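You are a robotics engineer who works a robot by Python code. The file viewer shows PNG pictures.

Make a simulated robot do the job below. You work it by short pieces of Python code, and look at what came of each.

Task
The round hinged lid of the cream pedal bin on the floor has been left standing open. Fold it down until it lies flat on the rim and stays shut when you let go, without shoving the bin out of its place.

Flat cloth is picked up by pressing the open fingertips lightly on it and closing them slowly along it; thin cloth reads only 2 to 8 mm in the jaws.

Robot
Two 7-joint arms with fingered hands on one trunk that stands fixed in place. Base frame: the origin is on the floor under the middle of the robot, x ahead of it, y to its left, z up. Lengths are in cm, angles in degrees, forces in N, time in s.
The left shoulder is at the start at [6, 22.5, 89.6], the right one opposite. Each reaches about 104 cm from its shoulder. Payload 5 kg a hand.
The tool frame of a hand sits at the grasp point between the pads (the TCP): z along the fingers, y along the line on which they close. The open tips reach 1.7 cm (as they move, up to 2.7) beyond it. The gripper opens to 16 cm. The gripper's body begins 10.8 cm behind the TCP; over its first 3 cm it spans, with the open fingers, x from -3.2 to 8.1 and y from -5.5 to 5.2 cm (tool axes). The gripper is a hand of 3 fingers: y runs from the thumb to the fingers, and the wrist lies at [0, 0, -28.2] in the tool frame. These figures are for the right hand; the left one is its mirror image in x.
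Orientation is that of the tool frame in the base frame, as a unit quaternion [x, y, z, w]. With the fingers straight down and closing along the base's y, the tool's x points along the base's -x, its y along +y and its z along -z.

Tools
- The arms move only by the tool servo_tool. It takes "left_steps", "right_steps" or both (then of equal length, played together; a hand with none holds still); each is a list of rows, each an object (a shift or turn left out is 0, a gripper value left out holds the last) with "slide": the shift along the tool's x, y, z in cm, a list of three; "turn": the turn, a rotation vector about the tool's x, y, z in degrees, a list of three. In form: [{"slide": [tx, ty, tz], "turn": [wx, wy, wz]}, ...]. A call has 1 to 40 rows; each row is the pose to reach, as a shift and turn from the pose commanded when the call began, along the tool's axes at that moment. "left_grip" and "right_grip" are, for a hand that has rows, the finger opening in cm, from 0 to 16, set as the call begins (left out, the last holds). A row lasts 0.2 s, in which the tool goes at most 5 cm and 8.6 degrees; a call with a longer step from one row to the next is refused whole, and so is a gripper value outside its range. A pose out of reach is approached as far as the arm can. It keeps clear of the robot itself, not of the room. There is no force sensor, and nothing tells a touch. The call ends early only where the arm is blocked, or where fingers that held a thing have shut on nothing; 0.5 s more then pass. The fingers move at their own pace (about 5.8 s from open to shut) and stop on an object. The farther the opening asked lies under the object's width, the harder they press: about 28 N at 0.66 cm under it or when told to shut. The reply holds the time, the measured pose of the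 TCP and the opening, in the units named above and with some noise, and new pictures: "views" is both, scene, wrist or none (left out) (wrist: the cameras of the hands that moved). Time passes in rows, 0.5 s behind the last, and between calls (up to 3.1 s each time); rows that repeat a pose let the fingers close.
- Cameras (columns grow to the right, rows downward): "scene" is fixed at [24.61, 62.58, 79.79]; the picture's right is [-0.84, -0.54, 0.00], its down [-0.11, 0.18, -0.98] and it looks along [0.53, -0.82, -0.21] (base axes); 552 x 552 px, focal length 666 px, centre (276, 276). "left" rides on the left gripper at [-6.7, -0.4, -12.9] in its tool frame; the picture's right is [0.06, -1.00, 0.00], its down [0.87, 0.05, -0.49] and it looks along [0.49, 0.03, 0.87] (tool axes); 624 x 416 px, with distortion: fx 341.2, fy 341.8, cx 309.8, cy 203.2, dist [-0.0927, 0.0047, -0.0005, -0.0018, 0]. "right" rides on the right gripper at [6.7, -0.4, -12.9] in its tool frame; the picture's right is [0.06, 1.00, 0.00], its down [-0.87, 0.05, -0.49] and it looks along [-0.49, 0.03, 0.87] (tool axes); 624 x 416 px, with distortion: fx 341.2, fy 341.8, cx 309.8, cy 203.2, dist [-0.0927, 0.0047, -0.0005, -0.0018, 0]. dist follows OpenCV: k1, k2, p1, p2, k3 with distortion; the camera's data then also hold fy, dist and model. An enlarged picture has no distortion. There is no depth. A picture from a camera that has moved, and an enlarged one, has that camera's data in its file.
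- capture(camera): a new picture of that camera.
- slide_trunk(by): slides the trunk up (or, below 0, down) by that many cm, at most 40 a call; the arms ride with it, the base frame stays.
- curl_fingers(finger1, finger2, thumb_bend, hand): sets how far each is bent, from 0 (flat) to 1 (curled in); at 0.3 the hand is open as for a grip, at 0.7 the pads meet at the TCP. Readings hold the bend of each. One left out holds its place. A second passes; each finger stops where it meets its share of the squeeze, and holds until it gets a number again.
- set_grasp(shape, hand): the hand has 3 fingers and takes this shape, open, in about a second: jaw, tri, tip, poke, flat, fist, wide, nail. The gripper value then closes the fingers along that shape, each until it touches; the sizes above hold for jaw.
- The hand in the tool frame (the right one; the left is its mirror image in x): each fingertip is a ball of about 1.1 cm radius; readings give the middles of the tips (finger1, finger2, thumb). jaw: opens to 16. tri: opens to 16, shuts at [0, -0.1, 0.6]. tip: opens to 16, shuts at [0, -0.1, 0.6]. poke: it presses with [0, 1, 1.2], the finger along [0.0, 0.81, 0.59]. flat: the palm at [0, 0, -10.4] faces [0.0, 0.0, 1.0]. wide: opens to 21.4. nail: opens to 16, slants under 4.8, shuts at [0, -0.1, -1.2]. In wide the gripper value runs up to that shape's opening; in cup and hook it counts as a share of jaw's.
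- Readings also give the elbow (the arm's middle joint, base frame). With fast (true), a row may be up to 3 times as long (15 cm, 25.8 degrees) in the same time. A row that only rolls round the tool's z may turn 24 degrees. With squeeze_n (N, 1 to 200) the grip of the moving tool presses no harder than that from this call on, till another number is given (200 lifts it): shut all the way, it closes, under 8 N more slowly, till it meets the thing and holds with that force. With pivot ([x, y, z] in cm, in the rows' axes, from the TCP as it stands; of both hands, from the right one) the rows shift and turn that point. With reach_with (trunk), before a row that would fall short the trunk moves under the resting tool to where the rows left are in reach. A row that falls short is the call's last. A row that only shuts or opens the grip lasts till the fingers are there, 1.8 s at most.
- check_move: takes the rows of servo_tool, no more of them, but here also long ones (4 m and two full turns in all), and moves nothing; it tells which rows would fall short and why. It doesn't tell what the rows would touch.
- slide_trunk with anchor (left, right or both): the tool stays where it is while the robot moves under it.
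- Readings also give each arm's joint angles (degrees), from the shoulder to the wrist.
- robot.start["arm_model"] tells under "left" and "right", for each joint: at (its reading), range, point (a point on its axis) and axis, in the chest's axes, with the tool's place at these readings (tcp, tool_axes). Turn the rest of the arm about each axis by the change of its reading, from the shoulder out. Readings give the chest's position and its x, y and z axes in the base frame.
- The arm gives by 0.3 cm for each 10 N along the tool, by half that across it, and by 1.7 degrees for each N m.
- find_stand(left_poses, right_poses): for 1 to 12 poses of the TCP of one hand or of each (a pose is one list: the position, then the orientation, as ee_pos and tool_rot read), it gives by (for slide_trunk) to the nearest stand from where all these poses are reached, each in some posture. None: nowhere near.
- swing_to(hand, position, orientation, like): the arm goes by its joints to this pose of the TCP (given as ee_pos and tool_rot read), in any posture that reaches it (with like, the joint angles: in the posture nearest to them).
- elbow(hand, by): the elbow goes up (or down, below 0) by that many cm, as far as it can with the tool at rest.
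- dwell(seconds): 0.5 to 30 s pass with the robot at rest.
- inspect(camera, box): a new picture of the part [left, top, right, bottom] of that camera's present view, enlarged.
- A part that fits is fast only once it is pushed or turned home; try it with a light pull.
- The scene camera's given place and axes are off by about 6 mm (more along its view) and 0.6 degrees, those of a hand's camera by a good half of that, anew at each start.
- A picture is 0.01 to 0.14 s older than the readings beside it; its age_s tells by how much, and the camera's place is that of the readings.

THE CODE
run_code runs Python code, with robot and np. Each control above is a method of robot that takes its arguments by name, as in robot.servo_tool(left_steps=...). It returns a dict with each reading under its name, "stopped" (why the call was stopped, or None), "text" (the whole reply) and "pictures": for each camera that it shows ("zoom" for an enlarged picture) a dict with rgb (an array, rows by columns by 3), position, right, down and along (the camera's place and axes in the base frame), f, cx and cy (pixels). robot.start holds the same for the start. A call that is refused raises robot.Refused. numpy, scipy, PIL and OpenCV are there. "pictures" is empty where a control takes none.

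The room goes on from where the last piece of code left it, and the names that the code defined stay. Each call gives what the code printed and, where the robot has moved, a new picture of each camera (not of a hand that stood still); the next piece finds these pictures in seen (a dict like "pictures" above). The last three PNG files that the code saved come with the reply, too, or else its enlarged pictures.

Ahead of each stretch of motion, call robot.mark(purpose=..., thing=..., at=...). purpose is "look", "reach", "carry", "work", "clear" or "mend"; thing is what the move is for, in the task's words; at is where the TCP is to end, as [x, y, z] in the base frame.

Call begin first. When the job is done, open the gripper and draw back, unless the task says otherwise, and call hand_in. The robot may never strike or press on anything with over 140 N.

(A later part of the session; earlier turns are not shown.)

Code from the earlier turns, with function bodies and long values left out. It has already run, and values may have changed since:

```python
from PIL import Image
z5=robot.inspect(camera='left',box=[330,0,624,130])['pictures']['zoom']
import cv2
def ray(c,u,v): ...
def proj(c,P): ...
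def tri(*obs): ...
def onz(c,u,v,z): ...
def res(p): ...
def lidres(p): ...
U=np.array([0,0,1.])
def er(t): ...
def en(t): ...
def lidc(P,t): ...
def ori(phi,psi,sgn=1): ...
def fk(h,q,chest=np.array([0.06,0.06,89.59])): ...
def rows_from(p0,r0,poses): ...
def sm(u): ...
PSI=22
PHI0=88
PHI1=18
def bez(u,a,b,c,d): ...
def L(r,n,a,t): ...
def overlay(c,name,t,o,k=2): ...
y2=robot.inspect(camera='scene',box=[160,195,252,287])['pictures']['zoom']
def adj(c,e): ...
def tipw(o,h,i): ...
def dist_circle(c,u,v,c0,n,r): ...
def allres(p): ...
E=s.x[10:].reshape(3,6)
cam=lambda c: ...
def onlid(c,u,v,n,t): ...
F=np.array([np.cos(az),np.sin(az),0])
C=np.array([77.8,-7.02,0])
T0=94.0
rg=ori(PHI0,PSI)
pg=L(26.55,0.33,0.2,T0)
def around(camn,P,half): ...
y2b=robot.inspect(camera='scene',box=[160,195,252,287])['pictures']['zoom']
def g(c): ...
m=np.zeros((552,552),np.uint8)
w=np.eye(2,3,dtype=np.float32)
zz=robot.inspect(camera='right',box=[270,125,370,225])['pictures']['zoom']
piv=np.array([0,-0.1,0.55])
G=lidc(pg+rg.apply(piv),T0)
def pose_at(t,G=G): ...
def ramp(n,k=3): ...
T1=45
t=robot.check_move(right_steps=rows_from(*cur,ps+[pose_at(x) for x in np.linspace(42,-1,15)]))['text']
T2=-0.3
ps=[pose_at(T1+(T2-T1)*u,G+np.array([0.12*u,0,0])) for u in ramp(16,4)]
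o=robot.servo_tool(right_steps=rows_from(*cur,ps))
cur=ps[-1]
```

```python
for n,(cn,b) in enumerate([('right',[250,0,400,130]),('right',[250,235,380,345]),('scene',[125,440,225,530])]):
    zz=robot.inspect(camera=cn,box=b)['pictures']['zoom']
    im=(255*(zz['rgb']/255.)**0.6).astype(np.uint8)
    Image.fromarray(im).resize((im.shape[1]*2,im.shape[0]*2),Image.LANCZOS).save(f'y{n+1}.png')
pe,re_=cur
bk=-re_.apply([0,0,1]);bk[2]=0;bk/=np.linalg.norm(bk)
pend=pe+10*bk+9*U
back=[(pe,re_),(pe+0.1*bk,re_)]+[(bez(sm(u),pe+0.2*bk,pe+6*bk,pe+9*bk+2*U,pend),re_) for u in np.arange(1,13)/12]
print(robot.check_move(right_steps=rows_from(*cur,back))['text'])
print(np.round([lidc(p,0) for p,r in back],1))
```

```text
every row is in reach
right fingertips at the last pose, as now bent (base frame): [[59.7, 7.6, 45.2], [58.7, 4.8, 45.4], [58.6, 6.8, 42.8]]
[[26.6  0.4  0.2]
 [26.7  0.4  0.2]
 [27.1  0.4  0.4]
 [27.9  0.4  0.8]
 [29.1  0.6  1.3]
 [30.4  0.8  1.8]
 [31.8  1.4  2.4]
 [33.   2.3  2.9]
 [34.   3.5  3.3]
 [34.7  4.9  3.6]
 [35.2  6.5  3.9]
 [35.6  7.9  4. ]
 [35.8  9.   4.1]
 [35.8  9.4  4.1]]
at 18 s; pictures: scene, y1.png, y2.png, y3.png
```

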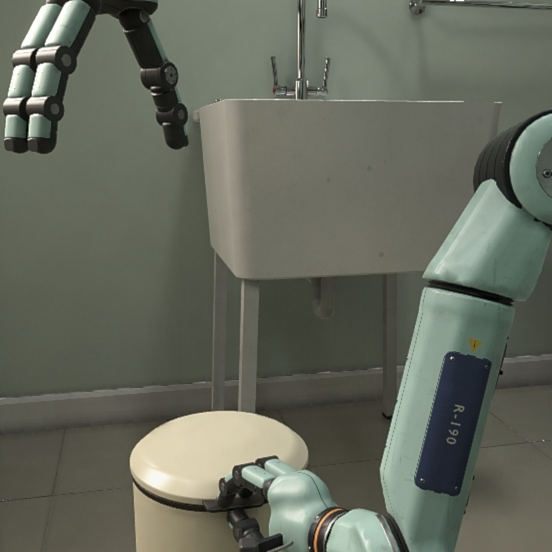

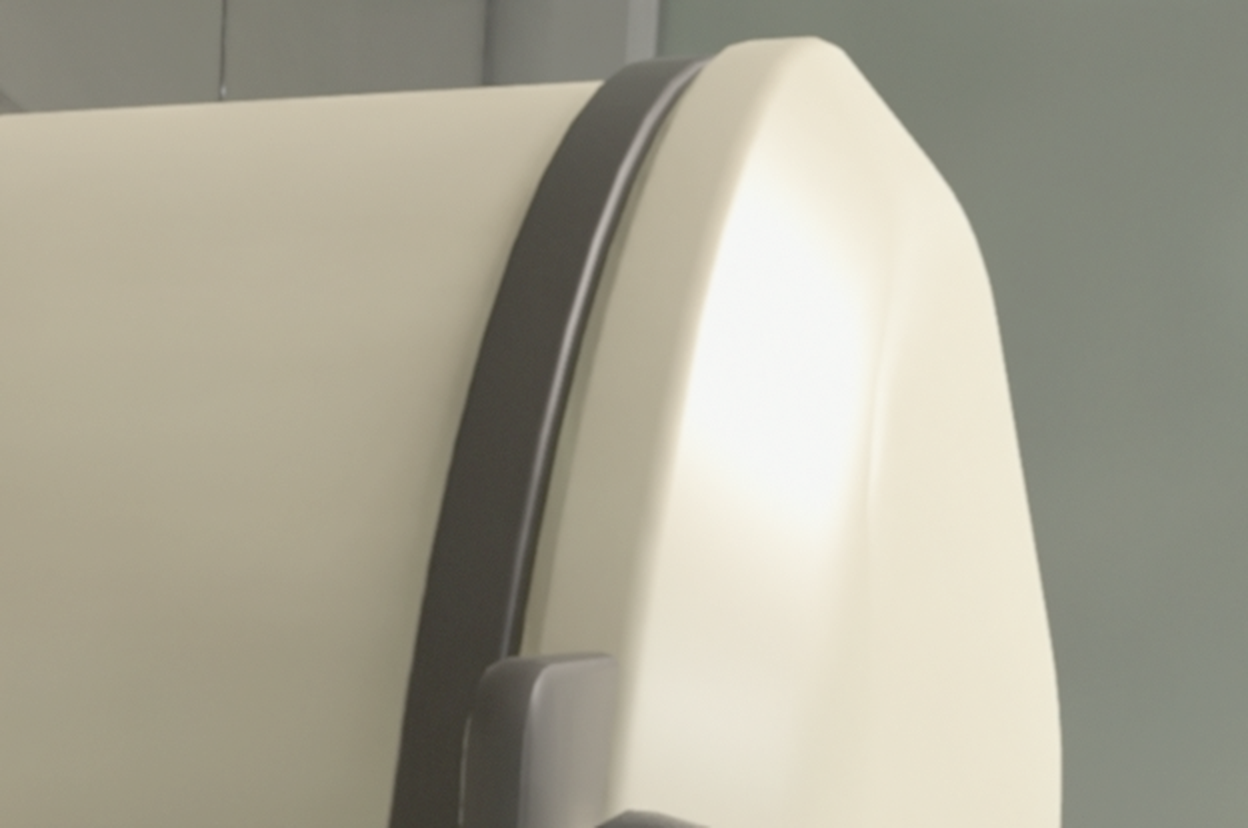

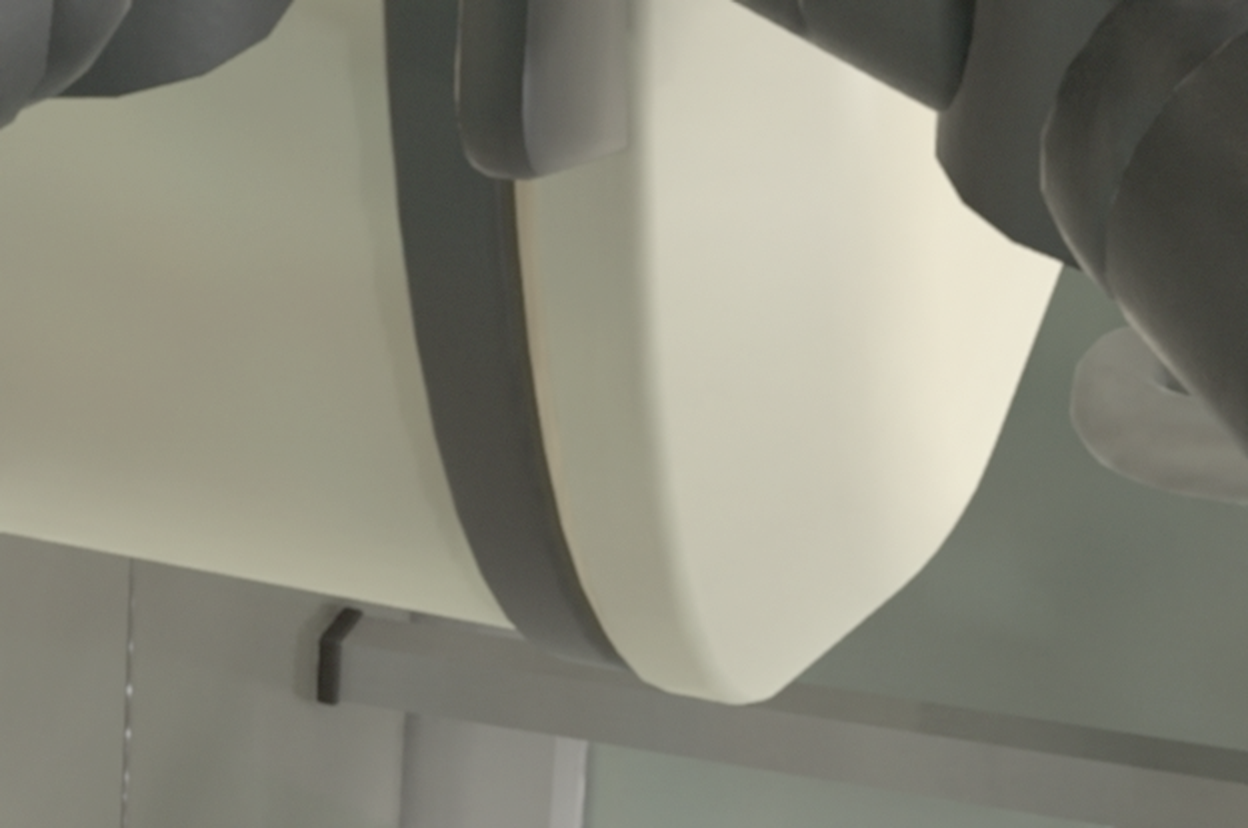

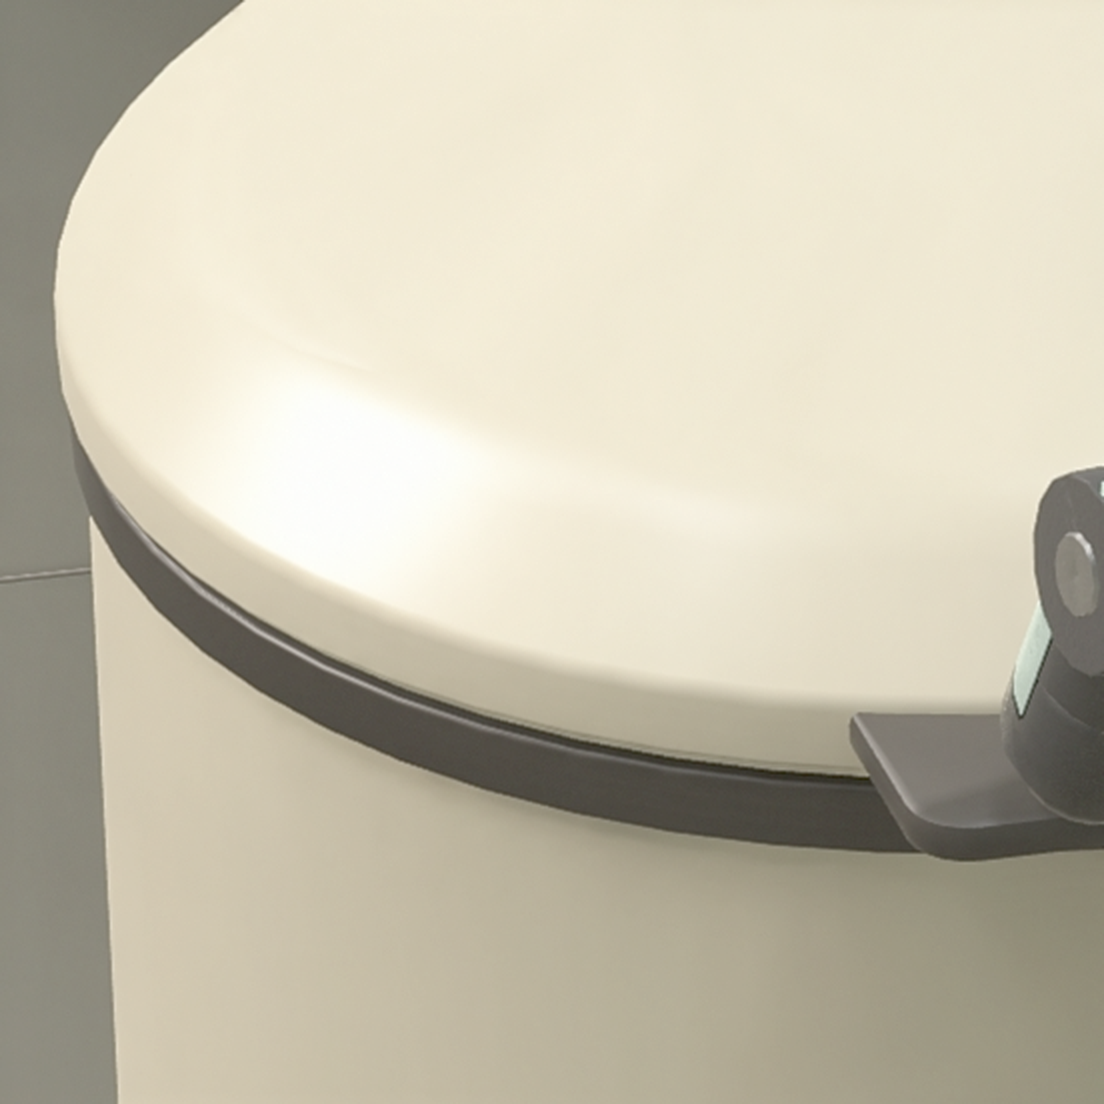

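```python
back=[(pe,re_),(pe+0.05*bk,re_),(pe+0.15*bk,re_)]+back[2:]
robot.mark(purpose='clear',thing='lid of the pedal bin',at=pend.round(1).tolist())
o=robot.servo_tool(right_steps=rows_from(*cur,back),right_grip=8);cur=back[-1]
print(o['text'])
overlay(adj(robot.inspect(camera='scene',box=[120,370,320,552])['pictures']['zoom'],E[0]),'y1.png',0,o)
zz=around('right',C+35*U+6*F,130);Image.fromarray(zz['rgb']).resize((1248,828),Image.LANCZOS).save('y2.png')
zl=robot.inspect(camera='left',box=[330,0,624,130])['pictures']['zoom']
Image.fromarray((zl['rgb']//2+z5['rgb']//2).astype(np.uint8)).resize((1248,828),Image.LANCZOS).save('y3.png')
```

```text
t: 22.3
left_ee_pos: [71.8, 16.62, 79.68]
left_tool_rot: [0.0, 1.0, 0.0, 0.0]
left_opening: 15.99
left_shape: jaw
left_bend: [0.3, 0.3, 0.3]
left_fingertips: [[-1.55, 9.18, 0.65], [1.56, 9.1, 0.63], [0.04, -9.22, 0.61]]
left_joint angles: [-21.6, 49.6, -23.2, 62.9, -27.4, 85.5, 71.7]
left_elbow: [37.0, 20.39, 115.23]
right_ee_pos: [58.33, 6.57, 44.49]
right_tool_rot: [0.691, 0.406, 0.364, 0.475]
right_opening: 7.92
right_shape: jaw
right_bend: [0.5, 0.5, 0.5]
right_fingertips: [[1.49, 5.07, 0.64], [-1.49, 4.96, 0.74], [-0.01, -5.27, 0.55]]
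right_joint angles: [-42.4, 102.9, -0.9, 86.4, 99.1, -101.7, 28.8]
right_elbow: [34.29, 6.05, 86.62]
right joints allow a turn about the tool's z of: [150.0, -200.0]
trunk travel left (down, up): [-28.4, 30.6]
chest position: [0.04, -0.06, 89.49]
chest axes: [[1.0, 0.0, -0.0001], [0.0, 1.0, -0.0001], [0.0001, 0.0001, 1.0]]
at 22 s; pictures: scene, right, y1.png, y2.png, y3.png
```

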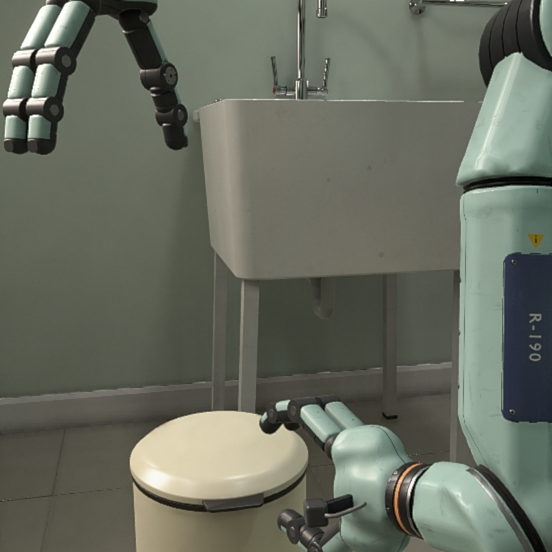

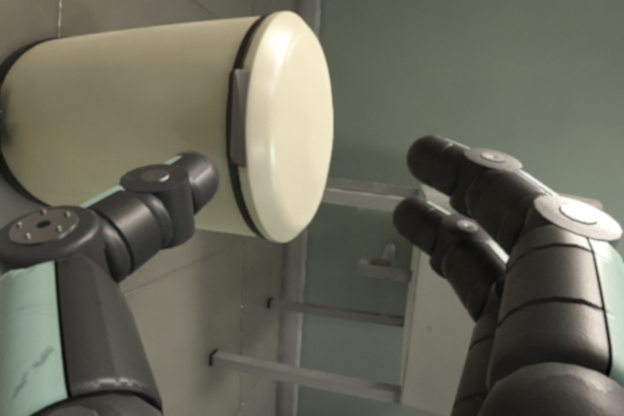

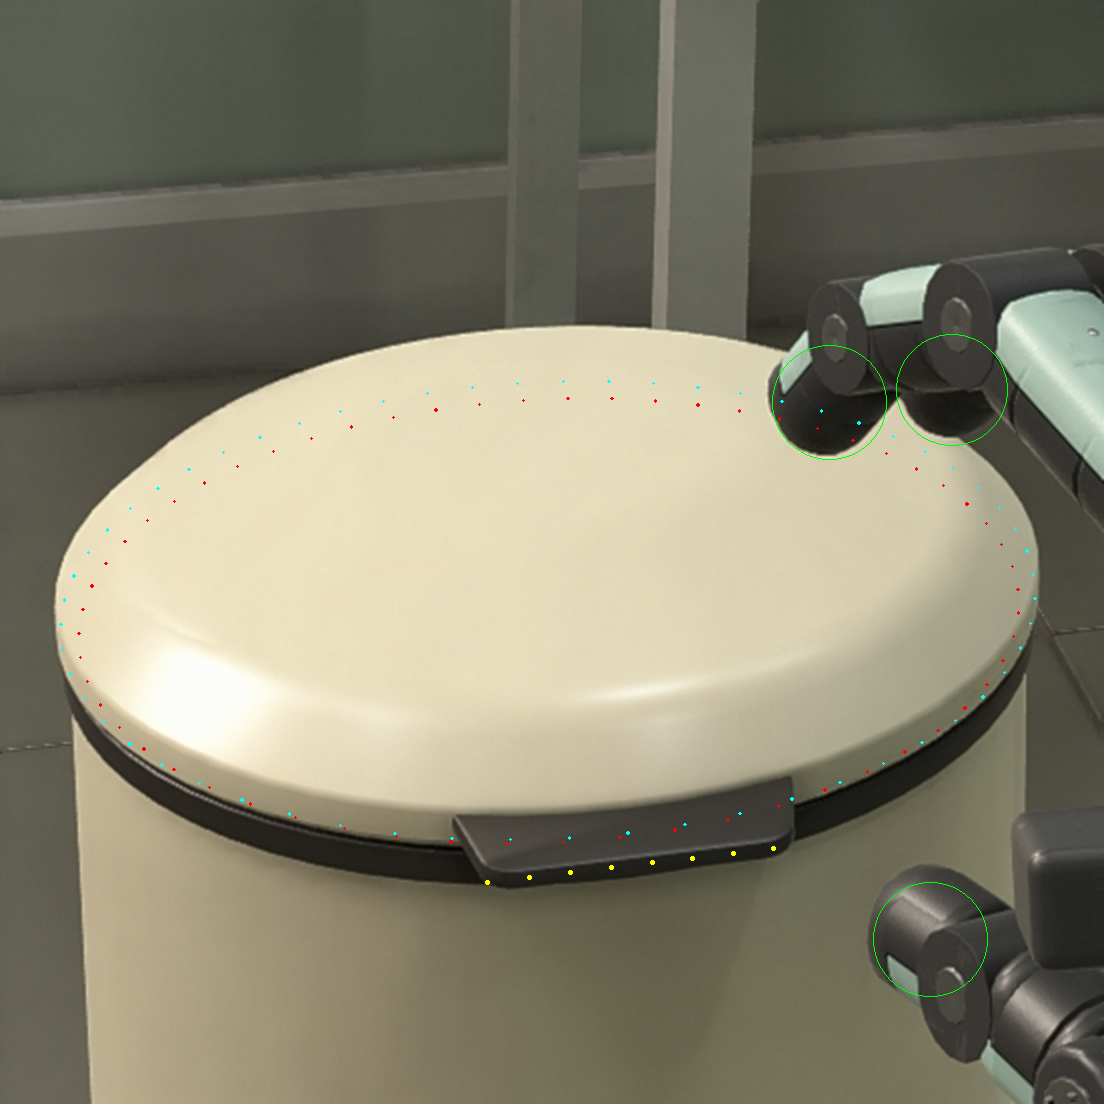

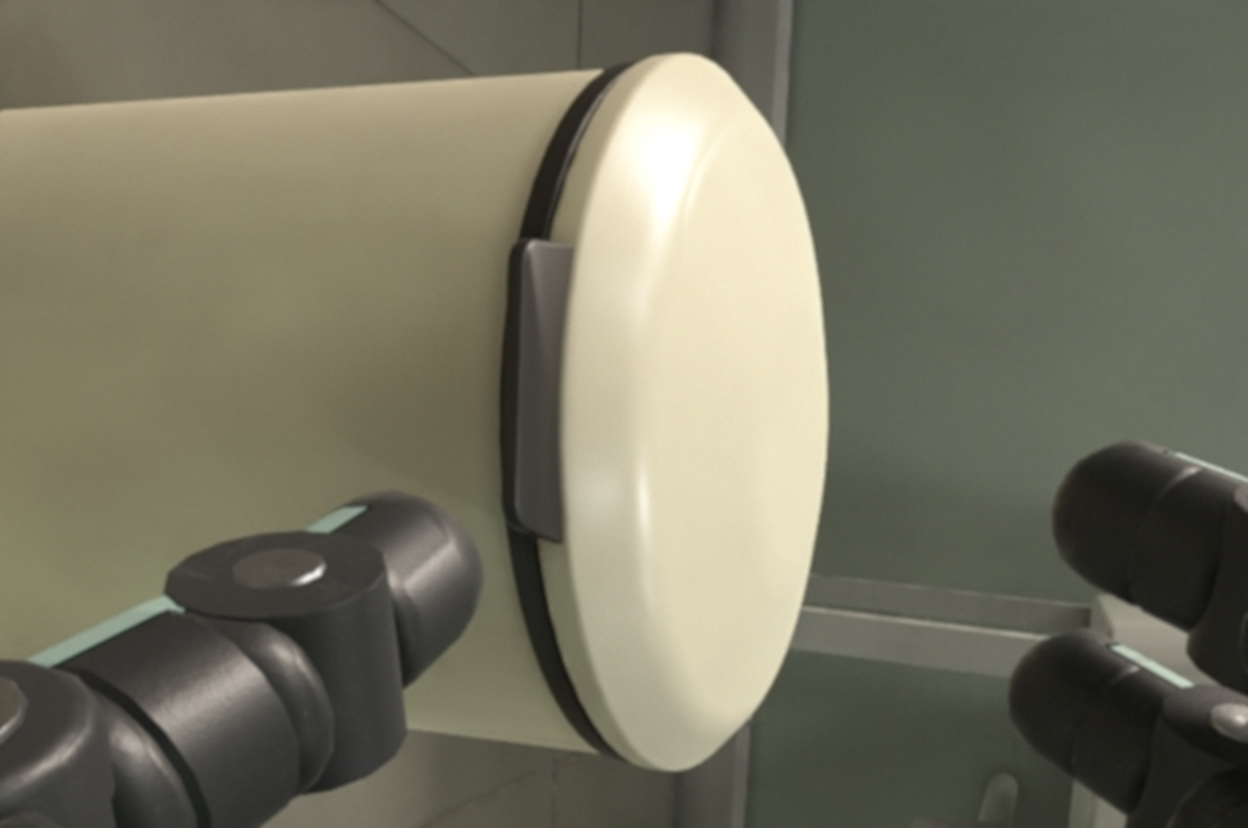

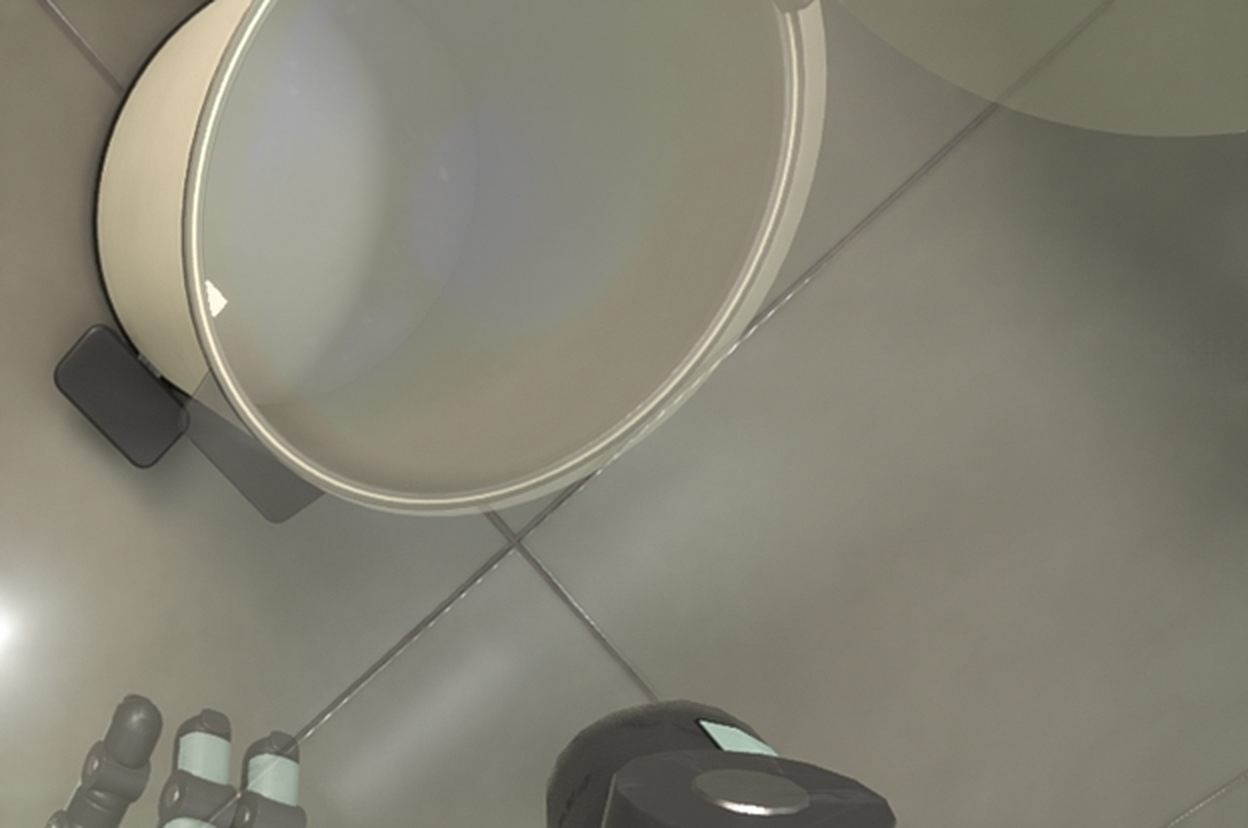

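Request:
hand_in()

```text
Handed in.
```

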